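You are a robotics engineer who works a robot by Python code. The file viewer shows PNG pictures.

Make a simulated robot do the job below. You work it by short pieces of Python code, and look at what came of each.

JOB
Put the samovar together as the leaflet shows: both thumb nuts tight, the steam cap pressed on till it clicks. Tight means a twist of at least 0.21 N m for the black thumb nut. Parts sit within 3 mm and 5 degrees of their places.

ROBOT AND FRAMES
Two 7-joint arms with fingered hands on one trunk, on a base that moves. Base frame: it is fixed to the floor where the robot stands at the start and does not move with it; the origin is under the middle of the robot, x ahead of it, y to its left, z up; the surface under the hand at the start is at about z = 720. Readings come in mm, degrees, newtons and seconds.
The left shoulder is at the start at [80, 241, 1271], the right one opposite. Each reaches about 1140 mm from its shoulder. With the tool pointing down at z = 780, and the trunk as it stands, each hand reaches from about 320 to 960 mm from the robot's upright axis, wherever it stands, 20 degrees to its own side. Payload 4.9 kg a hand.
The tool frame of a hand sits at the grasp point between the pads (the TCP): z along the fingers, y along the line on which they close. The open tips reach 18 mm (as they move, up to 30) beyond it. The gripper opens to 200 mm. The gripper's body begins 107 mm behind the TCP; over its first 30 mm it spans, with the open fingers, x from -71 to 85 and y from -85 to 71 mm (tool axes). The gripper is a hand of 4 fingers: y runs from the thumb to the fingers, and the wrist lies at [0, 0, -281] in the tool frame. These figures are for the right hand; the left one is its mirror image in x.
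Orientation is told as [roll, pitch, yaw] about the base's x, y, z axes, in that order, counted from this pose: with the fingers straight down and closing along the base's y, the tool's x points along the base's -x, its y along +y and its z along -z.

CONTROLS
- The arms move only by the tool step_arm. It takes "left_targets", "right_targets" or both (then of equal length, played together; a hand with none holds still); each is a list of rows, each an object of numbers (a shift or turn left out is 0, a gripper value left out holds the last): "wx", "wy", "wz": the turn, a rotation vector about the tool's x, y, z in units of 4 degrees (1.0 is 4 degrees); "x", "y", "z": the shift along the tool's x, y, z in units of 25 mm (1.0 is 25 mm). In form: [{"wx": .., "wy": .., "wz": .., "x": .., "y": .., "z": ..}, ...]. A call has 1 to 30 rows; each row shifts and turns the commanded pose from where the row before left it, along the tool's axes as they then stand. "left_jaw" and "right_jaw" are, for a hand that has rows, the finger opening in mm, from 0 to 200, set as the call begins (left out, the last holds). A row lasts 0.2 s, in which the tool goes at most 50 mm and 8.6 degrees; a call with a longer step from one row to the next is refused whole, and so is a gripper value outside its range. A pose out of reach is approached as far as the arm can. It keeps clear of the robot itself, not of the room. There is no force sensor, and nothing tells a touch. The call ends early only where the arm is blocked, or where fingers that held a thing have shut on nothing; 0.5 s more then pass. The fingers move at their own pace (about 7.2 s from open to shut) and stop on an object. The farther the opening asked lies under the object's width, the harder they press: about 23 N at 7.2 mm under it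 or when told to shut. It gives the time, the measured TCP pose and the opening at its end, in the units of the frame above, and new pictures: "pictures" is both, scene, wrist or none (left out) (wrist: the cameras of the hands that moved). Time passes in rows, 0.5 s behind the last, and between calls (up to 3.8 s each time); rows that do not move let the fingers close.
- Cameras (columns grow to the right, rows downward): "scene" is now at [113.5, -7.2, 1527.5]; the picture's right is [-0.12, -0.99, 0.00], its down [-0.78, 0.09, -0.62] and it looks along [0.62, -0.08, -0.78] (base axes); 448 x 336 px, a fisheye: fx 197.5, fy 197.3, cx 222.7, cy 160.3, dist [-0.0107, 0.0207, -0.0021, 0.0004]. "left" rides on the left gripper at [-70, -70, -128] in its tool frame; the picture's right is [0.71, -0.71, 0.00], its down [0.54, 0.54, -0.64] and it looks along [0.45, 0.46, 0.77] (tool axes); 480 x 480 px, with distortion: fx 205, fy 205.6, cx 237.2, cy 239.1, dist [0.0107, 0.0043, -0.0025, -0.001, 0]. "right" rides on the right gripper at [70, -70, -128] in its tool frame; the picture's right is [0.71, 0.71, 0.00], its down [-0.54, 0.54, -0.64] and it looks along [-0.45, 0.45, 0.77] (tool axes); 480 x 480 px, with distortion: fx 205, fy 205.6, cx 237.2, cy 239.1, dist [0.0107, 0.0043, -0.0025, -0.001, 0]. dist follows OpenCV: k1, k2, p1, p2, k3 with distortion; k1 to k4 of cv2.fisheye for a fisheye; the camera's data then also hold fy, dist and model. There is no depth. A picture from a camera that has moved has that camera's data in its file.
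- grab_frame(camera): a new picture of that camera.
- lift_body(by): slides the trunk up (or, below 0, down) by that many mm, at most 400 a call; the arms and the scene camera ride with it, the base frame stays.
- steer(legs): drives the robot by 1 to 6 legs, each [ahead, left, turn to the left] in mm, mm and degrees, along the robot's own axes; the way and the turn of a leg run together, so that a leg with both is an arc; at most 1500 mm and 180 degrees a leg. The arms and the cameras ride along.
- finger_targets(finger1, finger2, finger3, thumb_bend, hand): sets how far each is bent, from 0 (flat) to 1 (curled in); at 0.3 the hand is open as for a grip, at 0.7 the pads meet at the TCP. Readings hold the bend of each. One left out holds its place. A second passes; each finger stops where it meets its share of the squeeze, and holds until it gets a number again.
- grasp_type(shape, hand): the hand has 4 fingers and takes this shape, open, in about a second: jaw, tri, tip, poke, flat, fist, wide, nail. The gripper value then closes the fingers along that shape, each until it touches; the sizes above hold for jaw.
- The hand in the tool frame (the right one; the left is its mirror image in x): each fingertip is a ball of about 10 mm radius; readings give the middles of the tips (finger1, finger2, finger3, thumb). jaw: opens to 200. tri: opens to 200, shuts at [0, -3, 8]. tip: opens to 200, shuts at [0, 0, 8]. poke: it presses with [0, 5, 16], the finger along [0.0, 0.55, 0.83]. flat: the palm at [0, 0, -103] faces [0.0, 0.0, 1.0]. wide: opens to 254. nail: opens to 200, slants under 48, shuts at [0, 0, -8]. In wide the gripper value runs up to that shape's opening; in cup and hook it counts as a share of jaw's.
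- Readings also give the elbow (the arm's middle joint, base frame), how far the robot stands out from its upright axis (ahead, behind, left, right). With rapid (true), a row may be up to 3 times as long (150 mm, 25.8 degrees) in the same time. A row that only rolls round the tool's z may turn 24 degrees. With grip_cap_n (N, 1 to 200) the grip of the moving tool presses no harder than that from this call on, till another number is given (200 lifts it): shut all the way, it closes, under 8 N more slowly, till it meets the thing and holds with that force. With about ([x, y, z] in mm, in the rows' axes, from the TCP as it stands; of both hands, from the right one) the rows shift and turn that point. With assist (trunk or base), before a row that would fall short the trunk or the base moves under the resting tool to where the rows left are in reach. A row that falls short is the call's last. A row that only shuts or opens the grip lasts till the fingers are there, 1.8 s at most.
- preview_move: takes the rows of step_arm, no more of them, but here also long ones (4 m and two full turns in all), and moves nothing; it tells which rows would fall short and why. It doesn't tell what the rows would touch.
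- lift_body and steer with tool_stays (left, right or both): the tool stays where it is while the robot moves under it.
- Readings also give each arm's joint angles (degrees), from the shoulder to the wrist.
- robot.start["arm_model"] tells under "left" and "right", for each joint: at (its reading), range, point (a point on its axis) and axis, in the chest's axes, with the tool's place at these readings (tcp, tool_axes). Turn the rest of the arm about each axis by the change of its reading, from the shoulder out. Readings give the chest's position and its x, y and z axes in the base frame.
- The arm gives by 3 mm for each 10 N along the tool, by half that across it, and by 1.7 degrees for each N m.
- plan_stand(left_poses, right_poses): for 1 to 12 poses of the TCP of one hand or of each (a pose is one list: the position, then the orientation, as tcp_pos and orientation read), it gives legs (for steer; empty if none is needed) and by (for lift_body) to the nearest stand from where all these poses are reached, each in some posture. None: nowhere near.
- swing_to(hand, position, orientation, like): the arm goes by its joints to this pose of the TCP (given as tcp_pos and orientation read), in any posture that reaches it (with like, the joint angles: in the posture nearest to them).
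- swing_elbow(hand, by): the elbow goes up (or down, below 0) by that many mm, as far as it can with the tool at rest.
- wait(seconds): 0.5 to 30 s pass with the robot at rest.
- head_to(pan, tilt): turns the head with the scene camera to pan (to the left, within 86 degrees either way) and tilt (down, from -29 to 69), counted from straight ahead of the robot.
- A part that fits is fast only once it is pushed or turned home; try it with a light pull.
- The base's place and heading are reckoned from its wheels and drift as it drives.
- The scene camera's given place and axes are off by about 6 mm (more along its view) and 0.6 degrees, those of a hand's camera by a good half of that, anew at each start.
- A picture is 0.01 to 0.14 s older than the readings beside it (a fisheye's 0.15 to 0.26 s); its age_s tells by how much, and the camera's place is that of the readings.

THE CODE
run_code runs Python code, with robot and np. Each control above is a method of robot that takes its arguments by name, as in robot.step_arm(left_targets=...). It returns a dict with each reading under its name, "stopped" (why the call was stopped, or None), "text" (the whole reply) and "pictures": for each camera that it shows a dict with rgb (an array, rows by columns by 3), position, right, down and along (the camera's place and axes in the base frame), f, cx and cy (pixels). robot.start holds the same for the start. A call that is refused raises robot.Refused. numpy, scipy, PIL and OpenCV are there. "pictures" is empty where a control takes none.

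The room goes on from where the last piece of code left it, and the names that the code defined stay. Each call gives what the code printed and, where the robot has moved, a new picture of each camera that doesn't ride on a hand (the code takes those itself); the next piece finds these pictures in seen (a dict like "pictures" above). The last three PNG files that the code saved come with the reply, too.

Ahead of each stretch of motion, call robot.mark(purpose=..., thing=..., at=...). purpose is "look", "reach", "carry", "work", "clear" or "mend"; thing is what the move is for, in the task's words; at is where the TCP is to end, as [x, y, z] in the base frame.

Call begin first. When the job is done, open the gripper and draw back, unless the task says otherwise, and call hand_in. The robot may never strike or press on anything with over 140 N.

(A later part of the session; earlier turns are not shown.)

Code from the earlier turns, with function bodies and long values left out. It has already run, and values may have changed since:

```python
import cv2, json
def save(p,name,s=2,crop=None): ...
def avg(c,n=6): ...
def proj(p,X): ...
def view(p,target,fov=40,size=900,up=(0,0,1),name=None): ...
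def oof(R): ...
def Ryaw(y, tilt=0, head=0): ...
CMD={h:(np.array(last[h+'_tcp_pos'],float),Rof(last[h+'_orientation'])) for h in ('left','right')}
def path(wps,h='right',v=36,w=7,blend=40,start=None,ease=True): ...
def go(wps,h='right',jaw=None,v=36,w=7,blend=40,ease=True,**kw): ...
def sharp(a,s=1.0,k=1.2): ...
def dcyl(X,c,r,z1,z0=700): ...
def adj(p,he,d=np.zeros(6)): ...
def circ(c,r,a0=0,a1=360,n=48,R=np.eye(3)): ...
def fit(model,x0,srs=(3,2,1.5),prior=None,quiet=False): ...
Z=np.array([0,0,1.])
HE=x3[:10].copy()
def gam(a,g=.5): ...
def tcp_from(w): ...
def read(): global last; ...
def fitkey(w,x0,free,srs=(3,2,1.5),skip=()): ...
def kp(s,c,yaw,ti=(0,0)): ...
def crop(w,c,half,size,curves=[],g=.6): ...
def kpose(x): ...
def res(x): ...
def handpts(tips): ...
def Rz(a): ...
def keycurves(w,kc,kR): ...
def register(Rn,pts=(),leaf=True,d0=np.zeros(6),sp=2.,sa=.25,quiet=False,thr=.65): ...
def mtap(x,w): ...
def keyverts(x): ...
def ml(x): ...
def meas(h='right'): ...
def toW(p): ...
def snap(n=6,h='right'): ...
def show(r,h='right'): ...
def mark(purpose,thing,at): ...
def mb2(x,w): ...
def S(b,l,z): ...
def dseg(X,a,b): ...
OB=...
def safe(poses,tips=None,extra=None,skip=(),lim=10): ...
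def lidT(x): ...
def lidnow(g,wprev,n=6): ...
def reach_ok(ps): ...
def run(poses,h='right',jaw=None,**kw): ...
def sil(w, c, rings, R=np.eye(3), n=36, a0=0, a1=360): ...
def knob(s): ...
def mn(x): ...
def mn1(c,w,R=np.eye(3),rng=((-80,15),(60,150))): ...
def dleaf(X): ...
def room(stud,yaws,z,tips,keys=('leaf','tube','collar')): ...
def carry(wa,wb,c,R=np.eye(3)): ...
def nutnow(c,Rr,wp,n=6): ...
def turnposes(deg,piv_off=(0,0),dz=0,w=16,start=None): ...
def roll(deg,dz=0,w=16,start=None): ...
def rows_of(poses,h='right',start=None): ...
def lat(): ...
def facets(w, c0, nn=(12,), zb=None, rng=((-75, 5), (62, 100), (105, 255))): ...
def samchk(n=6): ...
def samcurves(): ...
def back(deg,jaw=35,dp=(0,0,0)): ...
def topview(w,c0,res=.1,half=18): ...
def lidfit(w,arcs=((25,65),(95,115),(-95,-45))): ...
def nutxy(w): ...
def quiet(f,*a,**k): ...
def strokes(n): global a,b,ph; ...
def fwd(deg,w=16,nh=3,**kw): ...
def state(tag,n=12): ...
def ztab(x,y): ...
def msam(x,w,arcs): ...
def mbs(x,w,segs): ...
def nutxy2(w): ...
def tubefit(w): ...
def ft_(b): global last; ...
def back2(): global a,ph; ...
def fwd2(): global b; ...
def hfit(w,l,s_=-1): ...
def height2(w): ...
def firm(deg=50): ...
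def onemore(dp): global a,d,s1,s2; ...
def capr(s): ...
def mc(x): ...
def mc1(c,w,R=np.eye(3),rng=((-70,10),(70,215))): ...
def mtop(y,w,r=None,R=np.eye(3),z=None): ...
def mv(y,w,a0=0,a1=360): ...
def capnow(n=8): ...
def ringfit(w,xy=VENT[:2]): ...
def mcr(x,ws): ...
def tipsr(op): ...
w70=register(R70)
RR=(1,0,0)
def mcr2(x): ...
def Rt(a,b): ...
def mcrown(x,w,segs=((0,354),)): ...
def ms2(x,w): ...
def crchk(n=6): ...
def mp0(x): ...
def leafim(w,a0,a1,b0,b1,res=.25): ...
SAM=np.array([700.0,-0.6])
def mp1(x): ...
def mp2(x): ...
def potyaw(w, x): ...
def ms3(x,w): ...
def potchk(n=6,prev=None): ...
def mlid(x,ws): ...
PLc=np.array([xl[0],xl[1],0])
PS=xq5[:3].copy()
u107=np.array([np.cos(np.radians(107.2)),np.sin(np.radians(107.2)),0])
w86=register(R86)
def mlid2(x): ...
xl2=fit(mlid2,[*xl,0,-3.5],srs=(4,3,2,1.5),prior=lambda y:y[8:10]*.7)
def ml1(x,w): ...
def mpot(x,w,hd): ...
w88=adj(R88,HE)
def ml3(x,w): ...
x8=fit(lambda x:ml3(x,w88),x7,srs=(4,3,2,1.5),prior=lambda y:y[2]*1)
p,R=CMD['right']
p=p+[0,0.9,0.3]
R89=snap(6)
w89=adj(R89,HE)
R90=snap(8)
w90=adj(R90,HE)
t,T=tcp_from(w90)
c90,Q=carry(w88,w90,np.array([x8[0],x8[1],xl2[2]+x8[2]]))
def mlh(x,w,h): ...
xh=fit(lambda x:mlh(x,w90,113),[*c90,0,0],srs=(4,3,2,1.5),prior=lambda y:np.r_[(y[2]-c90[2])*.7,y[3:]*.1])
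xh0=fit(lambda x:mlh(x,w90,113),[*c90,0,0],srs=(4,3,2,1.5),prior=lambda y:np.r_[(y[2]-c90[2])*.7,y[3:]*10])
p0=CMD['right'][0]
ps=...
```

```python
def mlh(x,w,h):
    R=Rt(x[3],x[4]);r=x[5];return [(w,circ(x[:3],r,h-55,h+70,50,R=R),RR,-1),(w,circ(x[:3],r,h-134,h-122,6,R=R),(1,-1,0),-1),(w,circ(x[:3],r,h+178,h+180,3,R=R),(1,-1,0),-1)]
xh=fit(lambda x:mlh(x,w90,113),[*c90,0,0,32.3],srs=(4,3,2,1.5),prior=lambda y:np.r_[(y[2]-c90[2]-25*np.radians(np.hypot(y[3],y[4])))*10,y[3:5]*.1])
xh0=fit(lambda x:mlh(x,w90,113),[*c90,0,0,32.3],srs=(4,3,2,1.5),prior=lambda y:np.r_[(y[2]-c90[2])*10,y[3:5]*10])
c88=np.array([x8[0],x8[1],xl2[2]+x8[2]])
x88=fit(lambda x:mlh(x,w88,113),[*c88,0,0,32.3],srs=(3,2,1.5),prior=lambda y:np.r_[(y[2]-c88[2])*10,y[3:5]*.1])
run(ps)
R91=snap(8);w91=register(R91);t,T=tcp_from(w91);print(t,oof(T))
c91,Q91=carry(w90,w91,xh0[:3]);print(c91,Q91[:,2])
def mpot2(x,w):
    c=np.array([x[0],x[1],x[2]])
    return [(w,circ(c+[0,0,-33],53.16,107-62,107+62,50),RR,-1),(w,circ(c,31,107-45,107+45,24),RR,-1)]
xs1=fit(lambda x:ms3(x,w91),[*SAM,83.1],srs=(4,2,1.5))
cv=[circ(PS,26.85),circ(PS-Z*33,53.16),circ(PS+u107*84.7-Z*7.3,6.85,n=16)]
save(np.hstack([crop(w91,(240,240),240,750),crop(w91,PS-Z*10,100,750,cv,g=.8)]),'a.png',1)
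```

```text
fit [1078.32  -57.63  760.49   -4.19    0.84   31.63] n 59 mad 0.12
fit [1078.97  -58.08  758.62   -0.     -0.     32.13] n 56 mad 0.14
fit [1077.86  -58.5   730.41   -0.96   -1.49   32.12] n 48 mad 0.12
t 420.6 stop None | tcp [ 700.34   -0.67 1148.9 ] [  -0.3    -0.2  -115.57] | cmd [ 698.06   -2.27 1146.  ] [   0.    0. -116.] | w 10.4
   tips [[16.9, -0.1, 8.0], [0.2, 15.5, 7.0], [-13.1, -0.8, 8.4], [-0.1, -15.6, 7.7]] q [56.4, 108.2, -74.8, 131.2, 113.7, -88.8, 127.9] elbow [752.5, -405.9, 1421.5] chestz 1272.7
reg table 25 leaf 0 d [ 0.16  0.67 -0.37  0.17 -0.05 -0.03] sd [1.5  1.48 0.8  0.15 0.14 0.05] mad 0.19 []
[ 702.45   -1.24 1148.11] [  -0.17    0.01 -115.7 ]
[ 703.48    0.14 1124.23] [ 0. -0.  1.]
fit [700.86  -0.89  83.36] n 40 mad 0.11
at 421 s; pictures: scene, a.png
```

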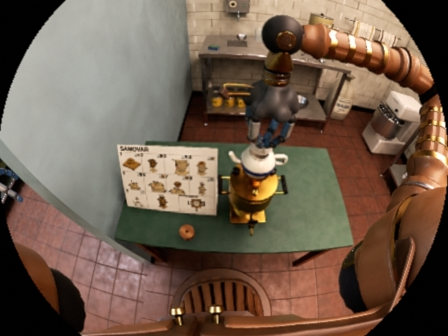

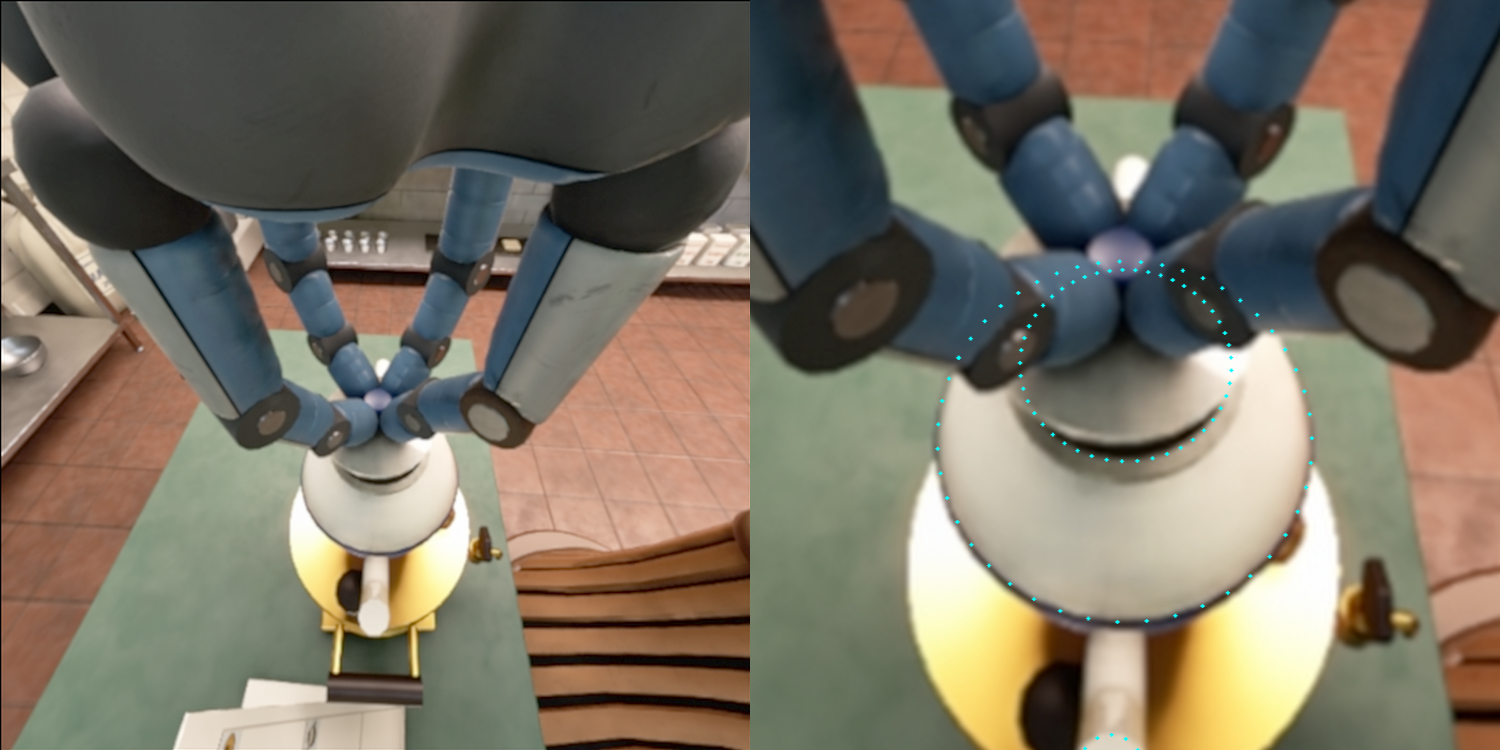

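```python
def mpot2(x,w):
    c=np.array([x[0],x[1],x[2]])
    return [(w,circ(c+[0,0,-33],53.16,107-85,107+85,60),RR,-1),(w,circ(c+u107*84.7-Z*7.3,6.85,107-80,107+80,12),(0,0,1),-1)]
xm=fit(lambda x:mpot2(x,w91),PS,srs=(3,2,1.5),prior=lambda y:(y[2]-PS[2])*3)
xm86=fit(lambda x:mpot2(x,w86),PS,srs=(3,2,1.5),prior=lambda y:(y[2]-PS[2])*3)
xi=fit(lambda x:[(w91,circ((x[0],x[1],PS[2]),26.85,107-25,107+35,20),RR,1)],xm[:2],srs=(1.5,1.5))
xl9=fit(lambda x:[(w91,circ((x[0],x[1],c91[2]),32.2,107-40,107+40,30),RR,-1)],c91[:2],srs=(1.5,1.5))
save(np.hstack([crop(w91,PS+Z*10,60,750,[circ(xm,26.85),circ(c91,32.2)],g=.8),crop(w91,PS+Z*10,60,750,[],g=.8)]),'a.png',1)
sc=toW(avg('scene',10));v_=view(sc,PS+Z*10,22,800);save(sharp(v_['rgb']) if False else v_['rgb'],'b.png',1)
```

```text
fit [ 701.5    -1.24 1097.86] n 73 mad 0.13
fit [ 701.75   -0.24 1100.86] n 73 mad 0.14
fit [701.56  -0.63] n 20 mad 0.1
fit [702.55   0.26] n 30 mad 0.11
at 421 s; pictures: a.png, b.png
```

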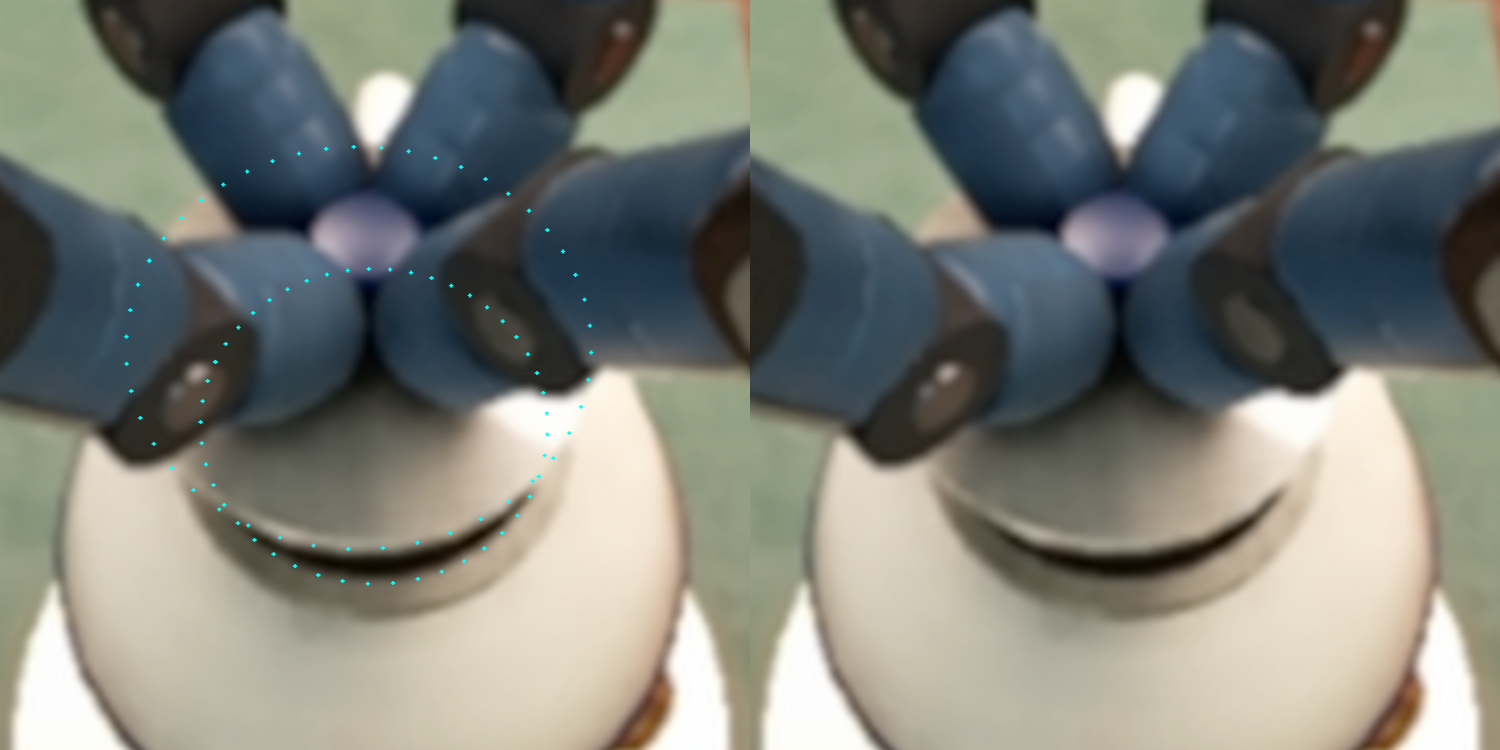

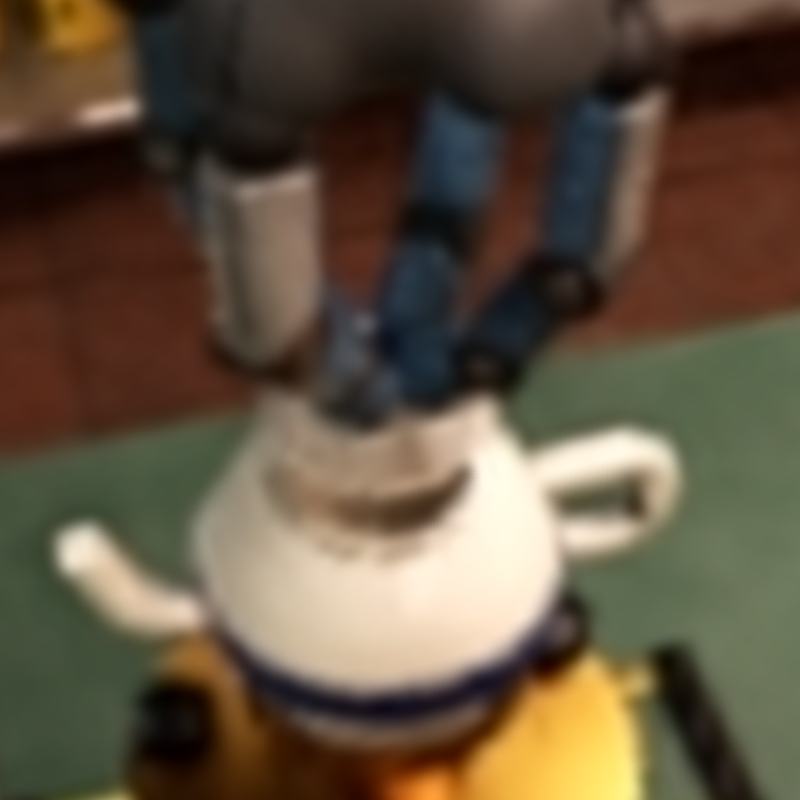

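```python
p,R=CMD['right'];p=p+[-1.2,-0.3,0]
go([(p-Z*8,R),(p-Z*17,R)],v=6,blend=2)
def lidchk():
    R_=snap(8);w=register(R_,quiet=True);t,T=tcp_from(w);print(t,oof(T))
    c,Q=carry(w91,w,np.array([703.0,-0.1,c91[2]]));print('lid by hand',c)
    xm=fit(lambda x:mpot2(x,w),PS,srs=(3,2,1.5),prior=lambda y:(y[2]-PS[2])*30)
    xs=fit(lambda x:ms3(x,w),[*SAM,83.1],srs=(4,2,1.5))
    sc=toW(avg('scene',10));v_=view(sc,PS+Z*0,18,600)
    uv=proj(w91,PS+Z*10)[0]
    save(np.hstack([crop(w91,uv,60,600,[],g=.8),crop(w,uv,60,600,[],g=.8),v_['rgb']]),'a.png',1)
    return w,c,xm
w92,c92,xm2=lidchk()
```

```text
t 422.1 stop None | tcp [ 697.94   -0.94 1131.2 ] [  -0.3    -0.2  -115.57] | cmd [ 696.86   -2.57 1129.  ] [   0.    0. -116.] | w 10.3
   tips [[16.9, -0.1, 8.0], [-0.1, 15.7, 8.0], [-13.1, -0.8, 8.4], [-0.1, -15.6, 7.7]] q [56.0, 107.2, -76.7, 132.2, 111.7, -87.8, 128.6] elbow [759.5, -409.5, 1414.5] chestz 1272.7
[ 700.75   -0.25 1130.97] [  -0.21   -0.02 -115.57]
lid by hand [ 701.28    0.89 1107.09]
fit [ 701.13   -0.7  1100.95] n 73 mad 0.25
fit [700.8   -1.05  83.53] n 39 mad 0.13
at 422 s; pictures: scene, a.png
```

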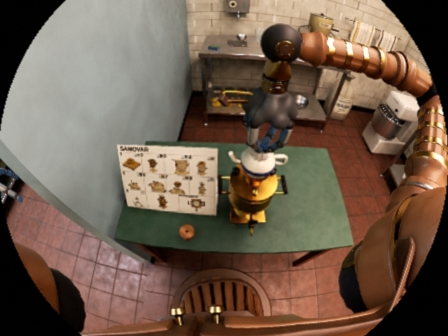

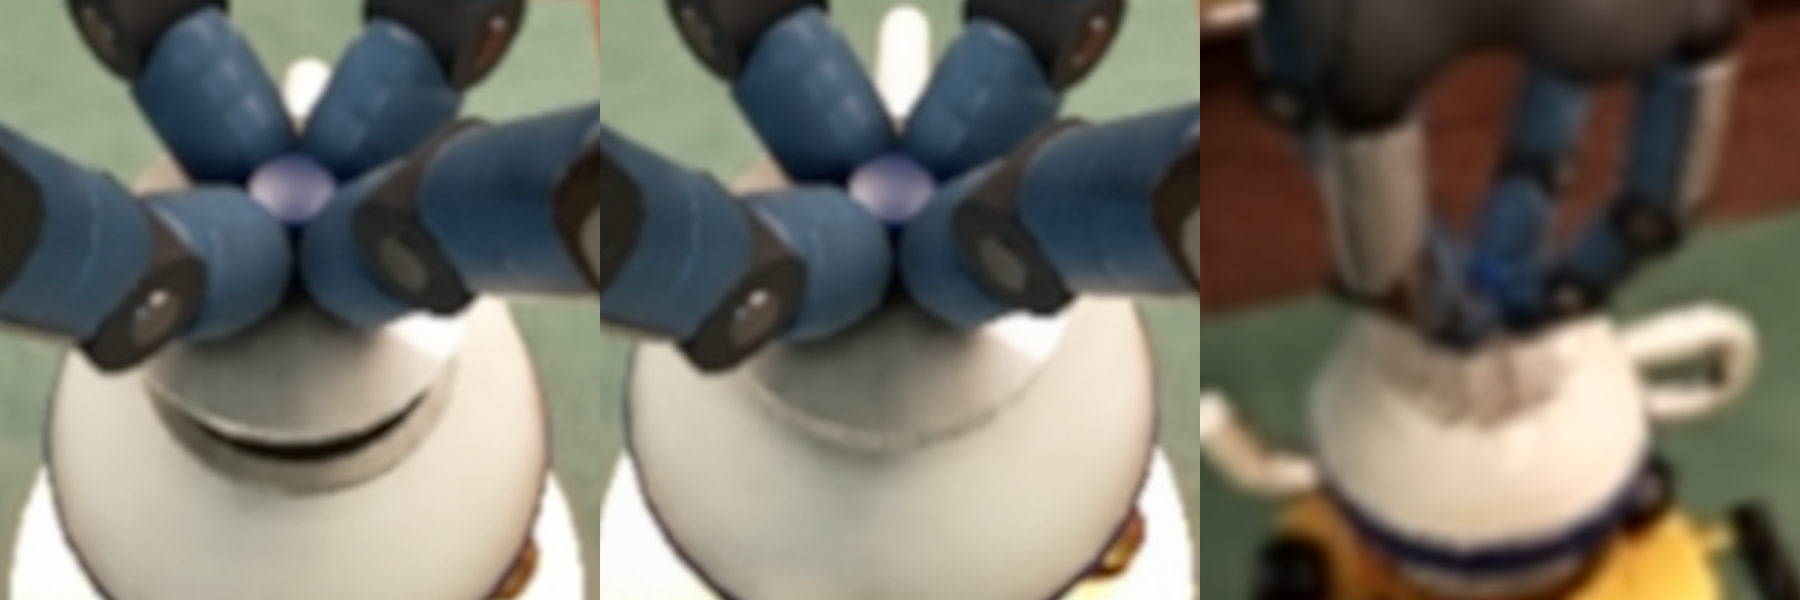

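```python
p,R=CMD['right'];p=p+[0,-0.9,0]
run([(p-Z*1.5,R),(p-Z*3.5,R),(p-Z*5.5,R)])
w93,c93,xm3=lidchk()
```

```text
t 423.2 stop None | tcp [ 701.13   -1.28 1127.2 ] [  -0.3    -0.2  -115.57] | cmd [ 696.86   -3.47 1123.5 ] [   0.    0. -116.] | w 10.5
   tips [[16.9, -0.1, 8.0], [-0.1, 15.7, 8.0], [-13.0, 0.3, 7.5], [-0.3, -13.8, 8.3]] q [56.1, 106.9, -77.1, 132.4, 111.3, -87.6, 128.6] elbow [755.9, -406.2, 1411.9] chestz 1271.8
[ 701.8    -1.14 1127.87] [  -0.31   -0.03 -115.61]
lid by hand [ 702.29    0.01 1104.  ]
fit [ 701.85   -0.59 1100.95] n 73 mad 0.24
fit [701.31  -0.96  83.51] n 37 mad 0.12
at 423 s; pictures: scene, a.png
```

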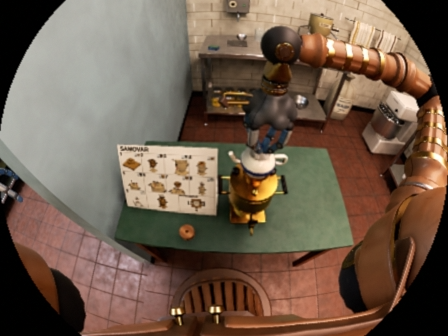

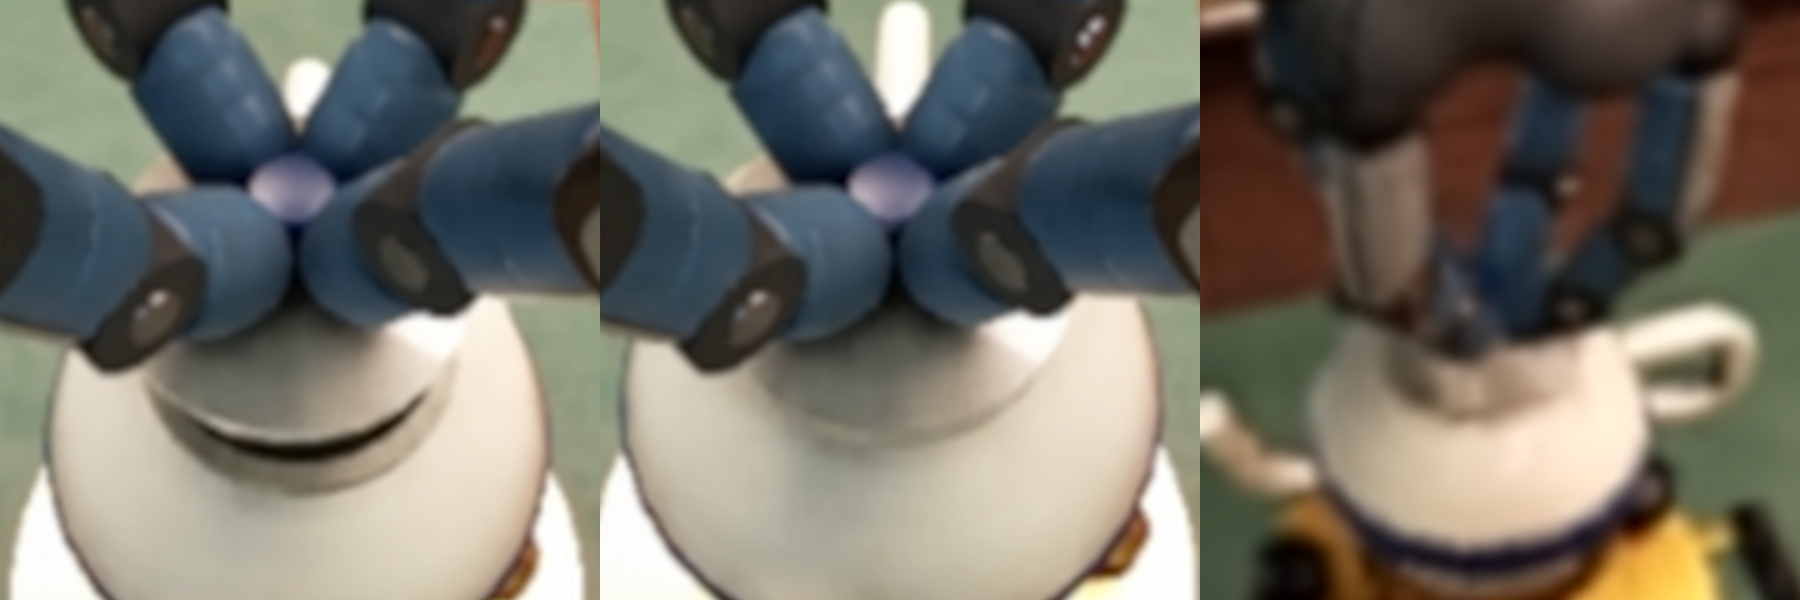

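```python
p,R=CMD['right']
mark('clear','teapot lid',(800,-330,1120))
run([(p+Z*2,R)]+[(p+Z*z_,R) for z_ in (2.5,3,5,9,14,20,25,29,31)],jaw=90,grip_cap_n=200)
R94=snap(10);w94=register(R94);print(tcp_from(w94)[0])
xm4=fit(lambda x:mpot2(x,w94),PS,srs=(3,2,1.5),prior=lambda y:(y[2]-PS[2])*30)
xs4=fit(lambda x:ms3(x,w94),[*SAM,83.1],srs=(4,2,1.5))
def mlf(x,w):
    R=Rt(x[3],x[4]);c=x[:3]
    return [(w,circ(c,32.4,107-100,107+100,50,R=R),RR,0),(w,sil(w,c,[(6.68,7.7),(7.61,19),(6.1,20.5)],R=R,n=30,a0=0,a1=350),RR,0)]
xf=fit(lambda x:mlf(x,w94),[*xm4[:2],1104,0,0],prior=lambda y:np.r_[(y[2]-1104)*.5,y[3:]*.05])
print('pot yaw',potyaw(w94,np.r_[xm4,0,0]))
save(np.hstack([crop(w94,PS,70,750,[],g=1.3),crop(w94,PS,70,750,[m[1] for m in mlf(np.r_[xm4[:2],1104,0,0],w94)],g=1.3)]),'a.png',1)
```

```text
t 425.7 stop None | tcp [ 698.81   -3.45 1157.  ] [  -0.3    -0.2  -115.57] | cmd [ 696.86   -3.47 1154.5 ] [   0.    0. -116.] | w 90.1
   tips [[54.9, -0.2, 7.5], [0.2, 54.9, 7.2], [-55.4, 0.2, 8.1], [-0.1, -54.9, 7.0]] q [56.5, 108.2, -73.6, 130.9, 114.5, -89.7, 127.8] elbow [752.3, -409.1, 1422.7] chestz 1271.7
reg table 36 leaf 0 d [ 0.58  2.76  1.22  0.01 -0.12 -0.04] sd [1.48 1.16 0.72 0.11 0.13 0.05] mad 0.18 []
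[ 701.49   -1.31 1157.6 ]
fit [ 701.34   -0.38 1100.95] n 64 mad 0.14
fit [700.95  -1.41  83.99] n 40 mad 0.12
fit [ 702.07   -1.25 1104.08   -1.61    0.14] n 79 mad 0.12
spout [-25.08  81.03   6.89] handle [2.55 5.84] spout only 107.20106463845352
pot yaw 107.25627805066937
at 426 s; pictures: scene, a.png
```

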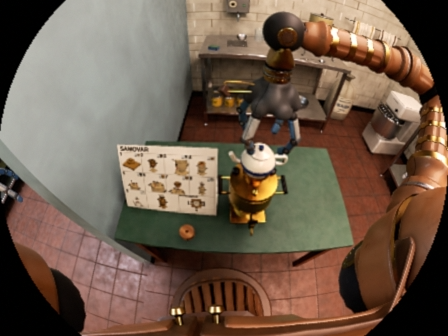

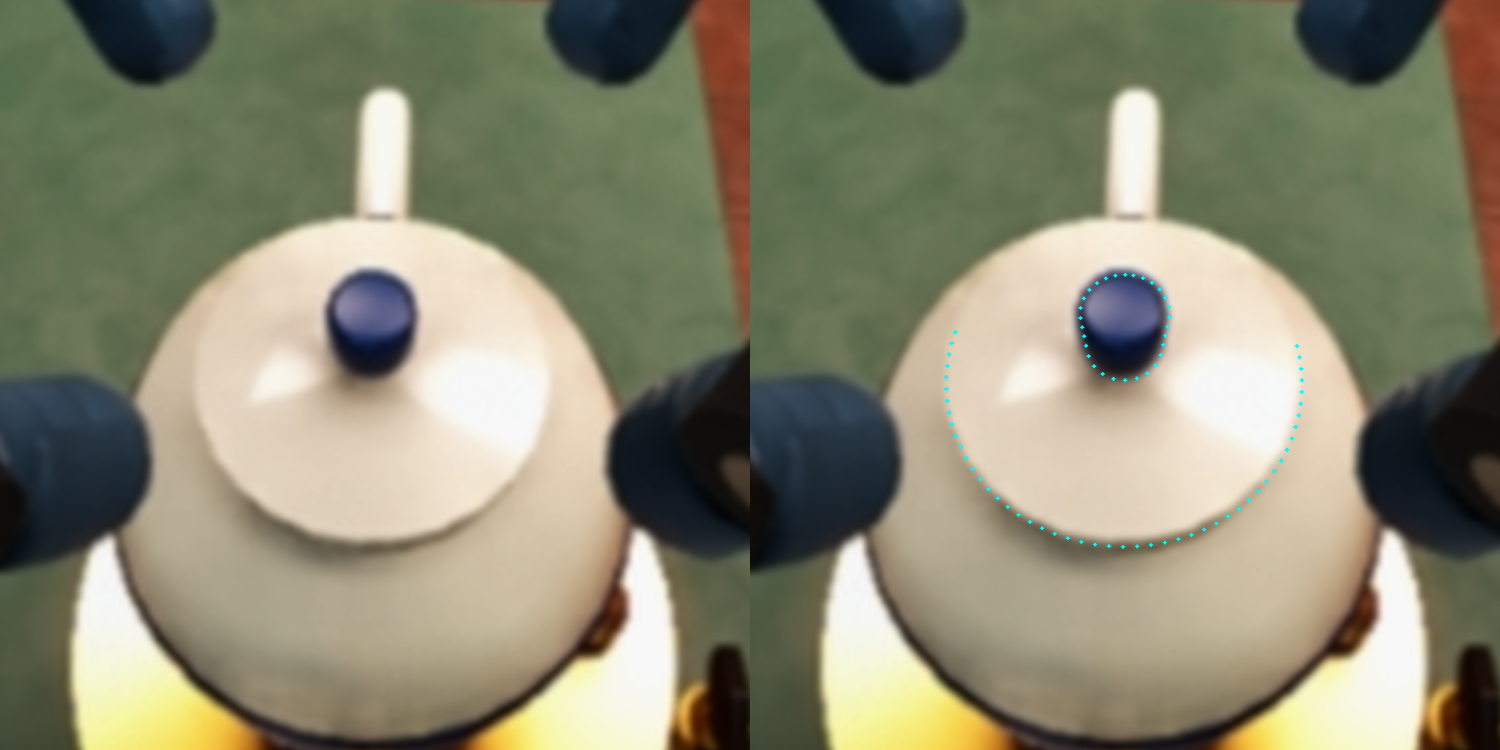

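```python
OB['knob']=lambda X:dcyl(X,PS,9,1126,1100);OB.pop('potlid',None)
p,R=CMD['right']
ps=path([(p+[10,-15,22],None),((770,-190,1177),None),((810,-330,1130),None)],v=36,blend=25)
assert safe(ps,lim=10)
run(ps,jaw=130)
sc=toW(avg('scene',12))
a=view(sc,[*SAM,930],42,900)['rgb'];b=cv2.resize(sc['rgb'],(1200,900),interpolation=cv2.INTER_LANCZOS4)
save(gam(np.hstack([a,b[:,100:1100]]),.7),'a.png',1)
save(np.hstack([gam(view(w70,S(-60,0,900),55,750)['rgb'],.7),crop(w94,(240,200),180,750,g=.7)]),'b.png',1)
```

```text
12 rows; hand {'pot': (48, 0), 'knob': (38, 0)} arm {} jmargin 12 q [  95.   93.  -72.  125.  103. -103.   82.]
t 428.5 stop None | tcp [ 813.09 -328.82 1133.1 ] [  -0.5    -0.3  -116.17] | cmd [ 810. -330. 1130.] [   0.    0. -116.] | w 129.6
   tips [[73.6, -0.2, 7.8], [0.2, 72.9, 7.7], [-74.4, -0.1, 7.5], [-0.9, -73.8, 8.2]] q [96.4, 96.4, -73.5, 124.1, 105.1, -99.9, 81.2] elbow [552.7, -634.9, 1330.1] chestz 1270.3
at 429 s; pictures: scene, a.png, b.png
```

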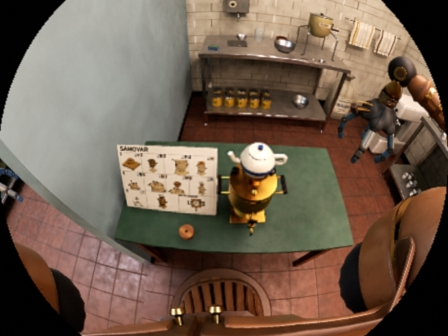

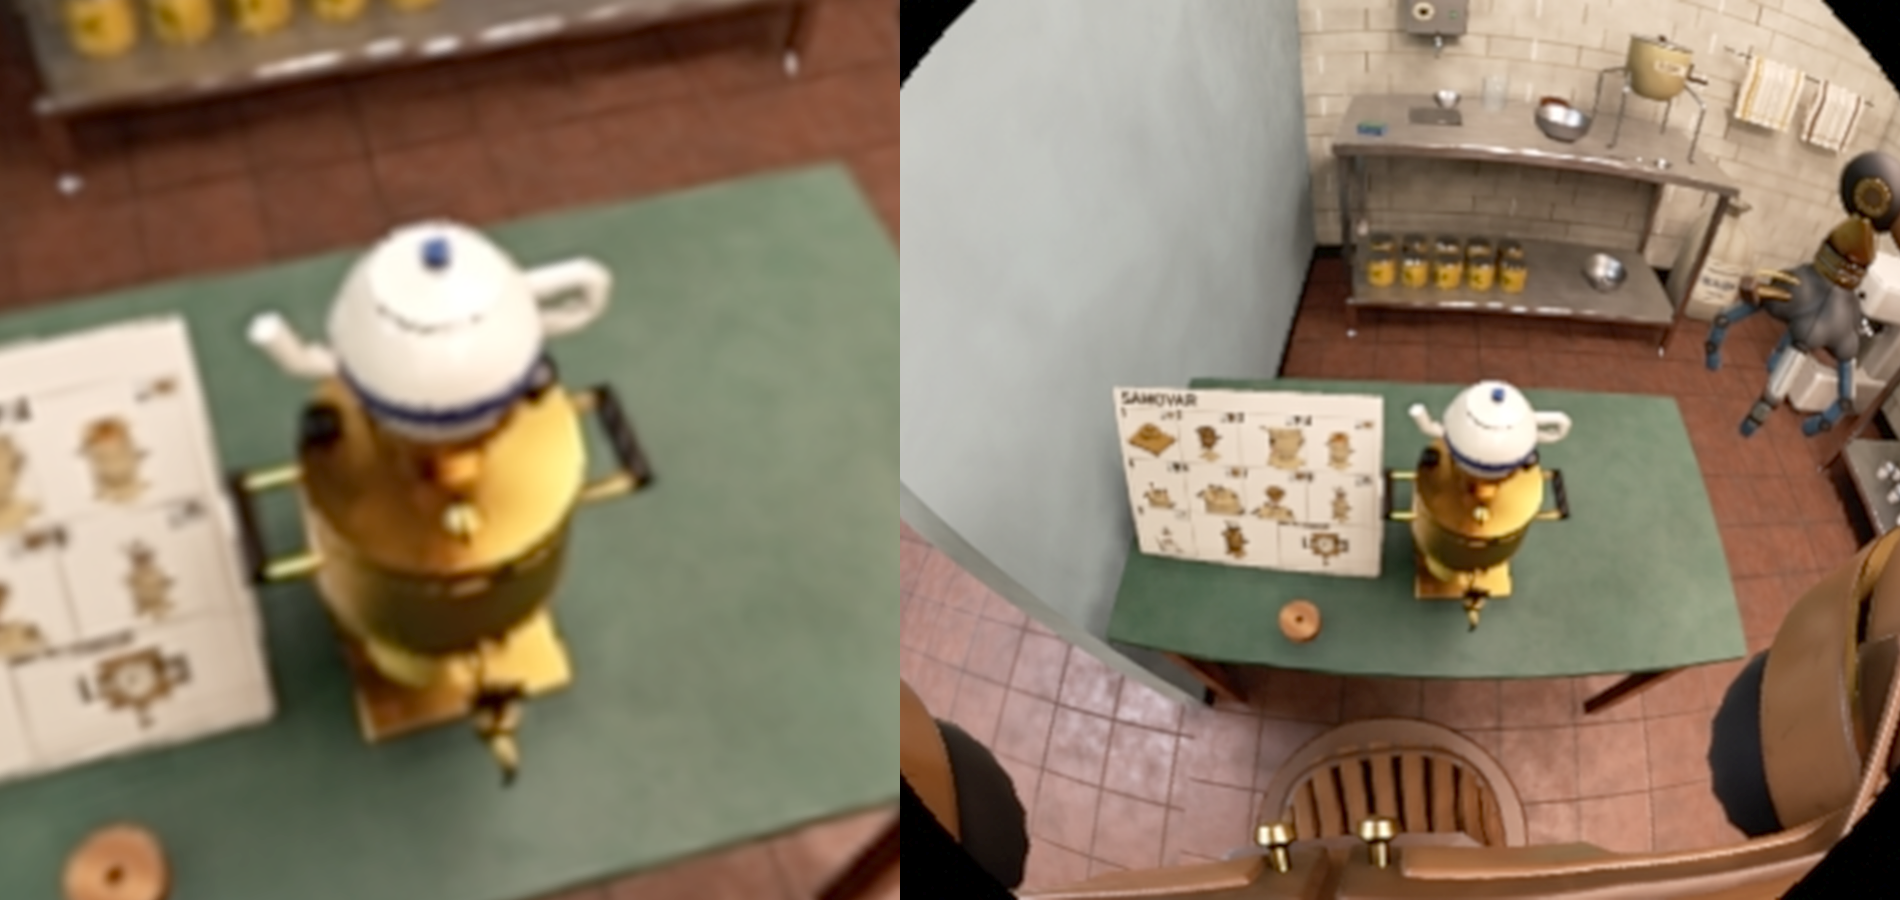

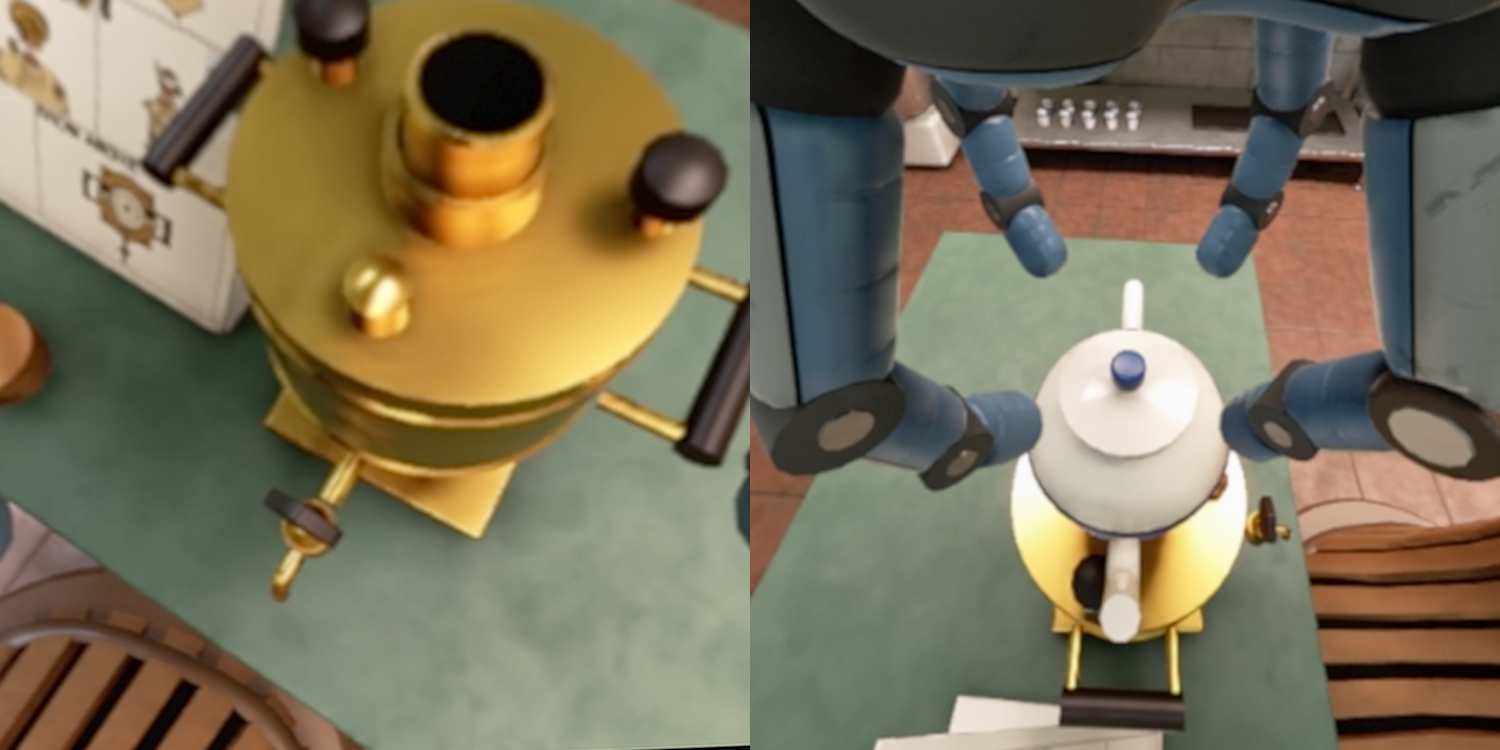

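Request:
hand_in()

```text
Handed in.
```

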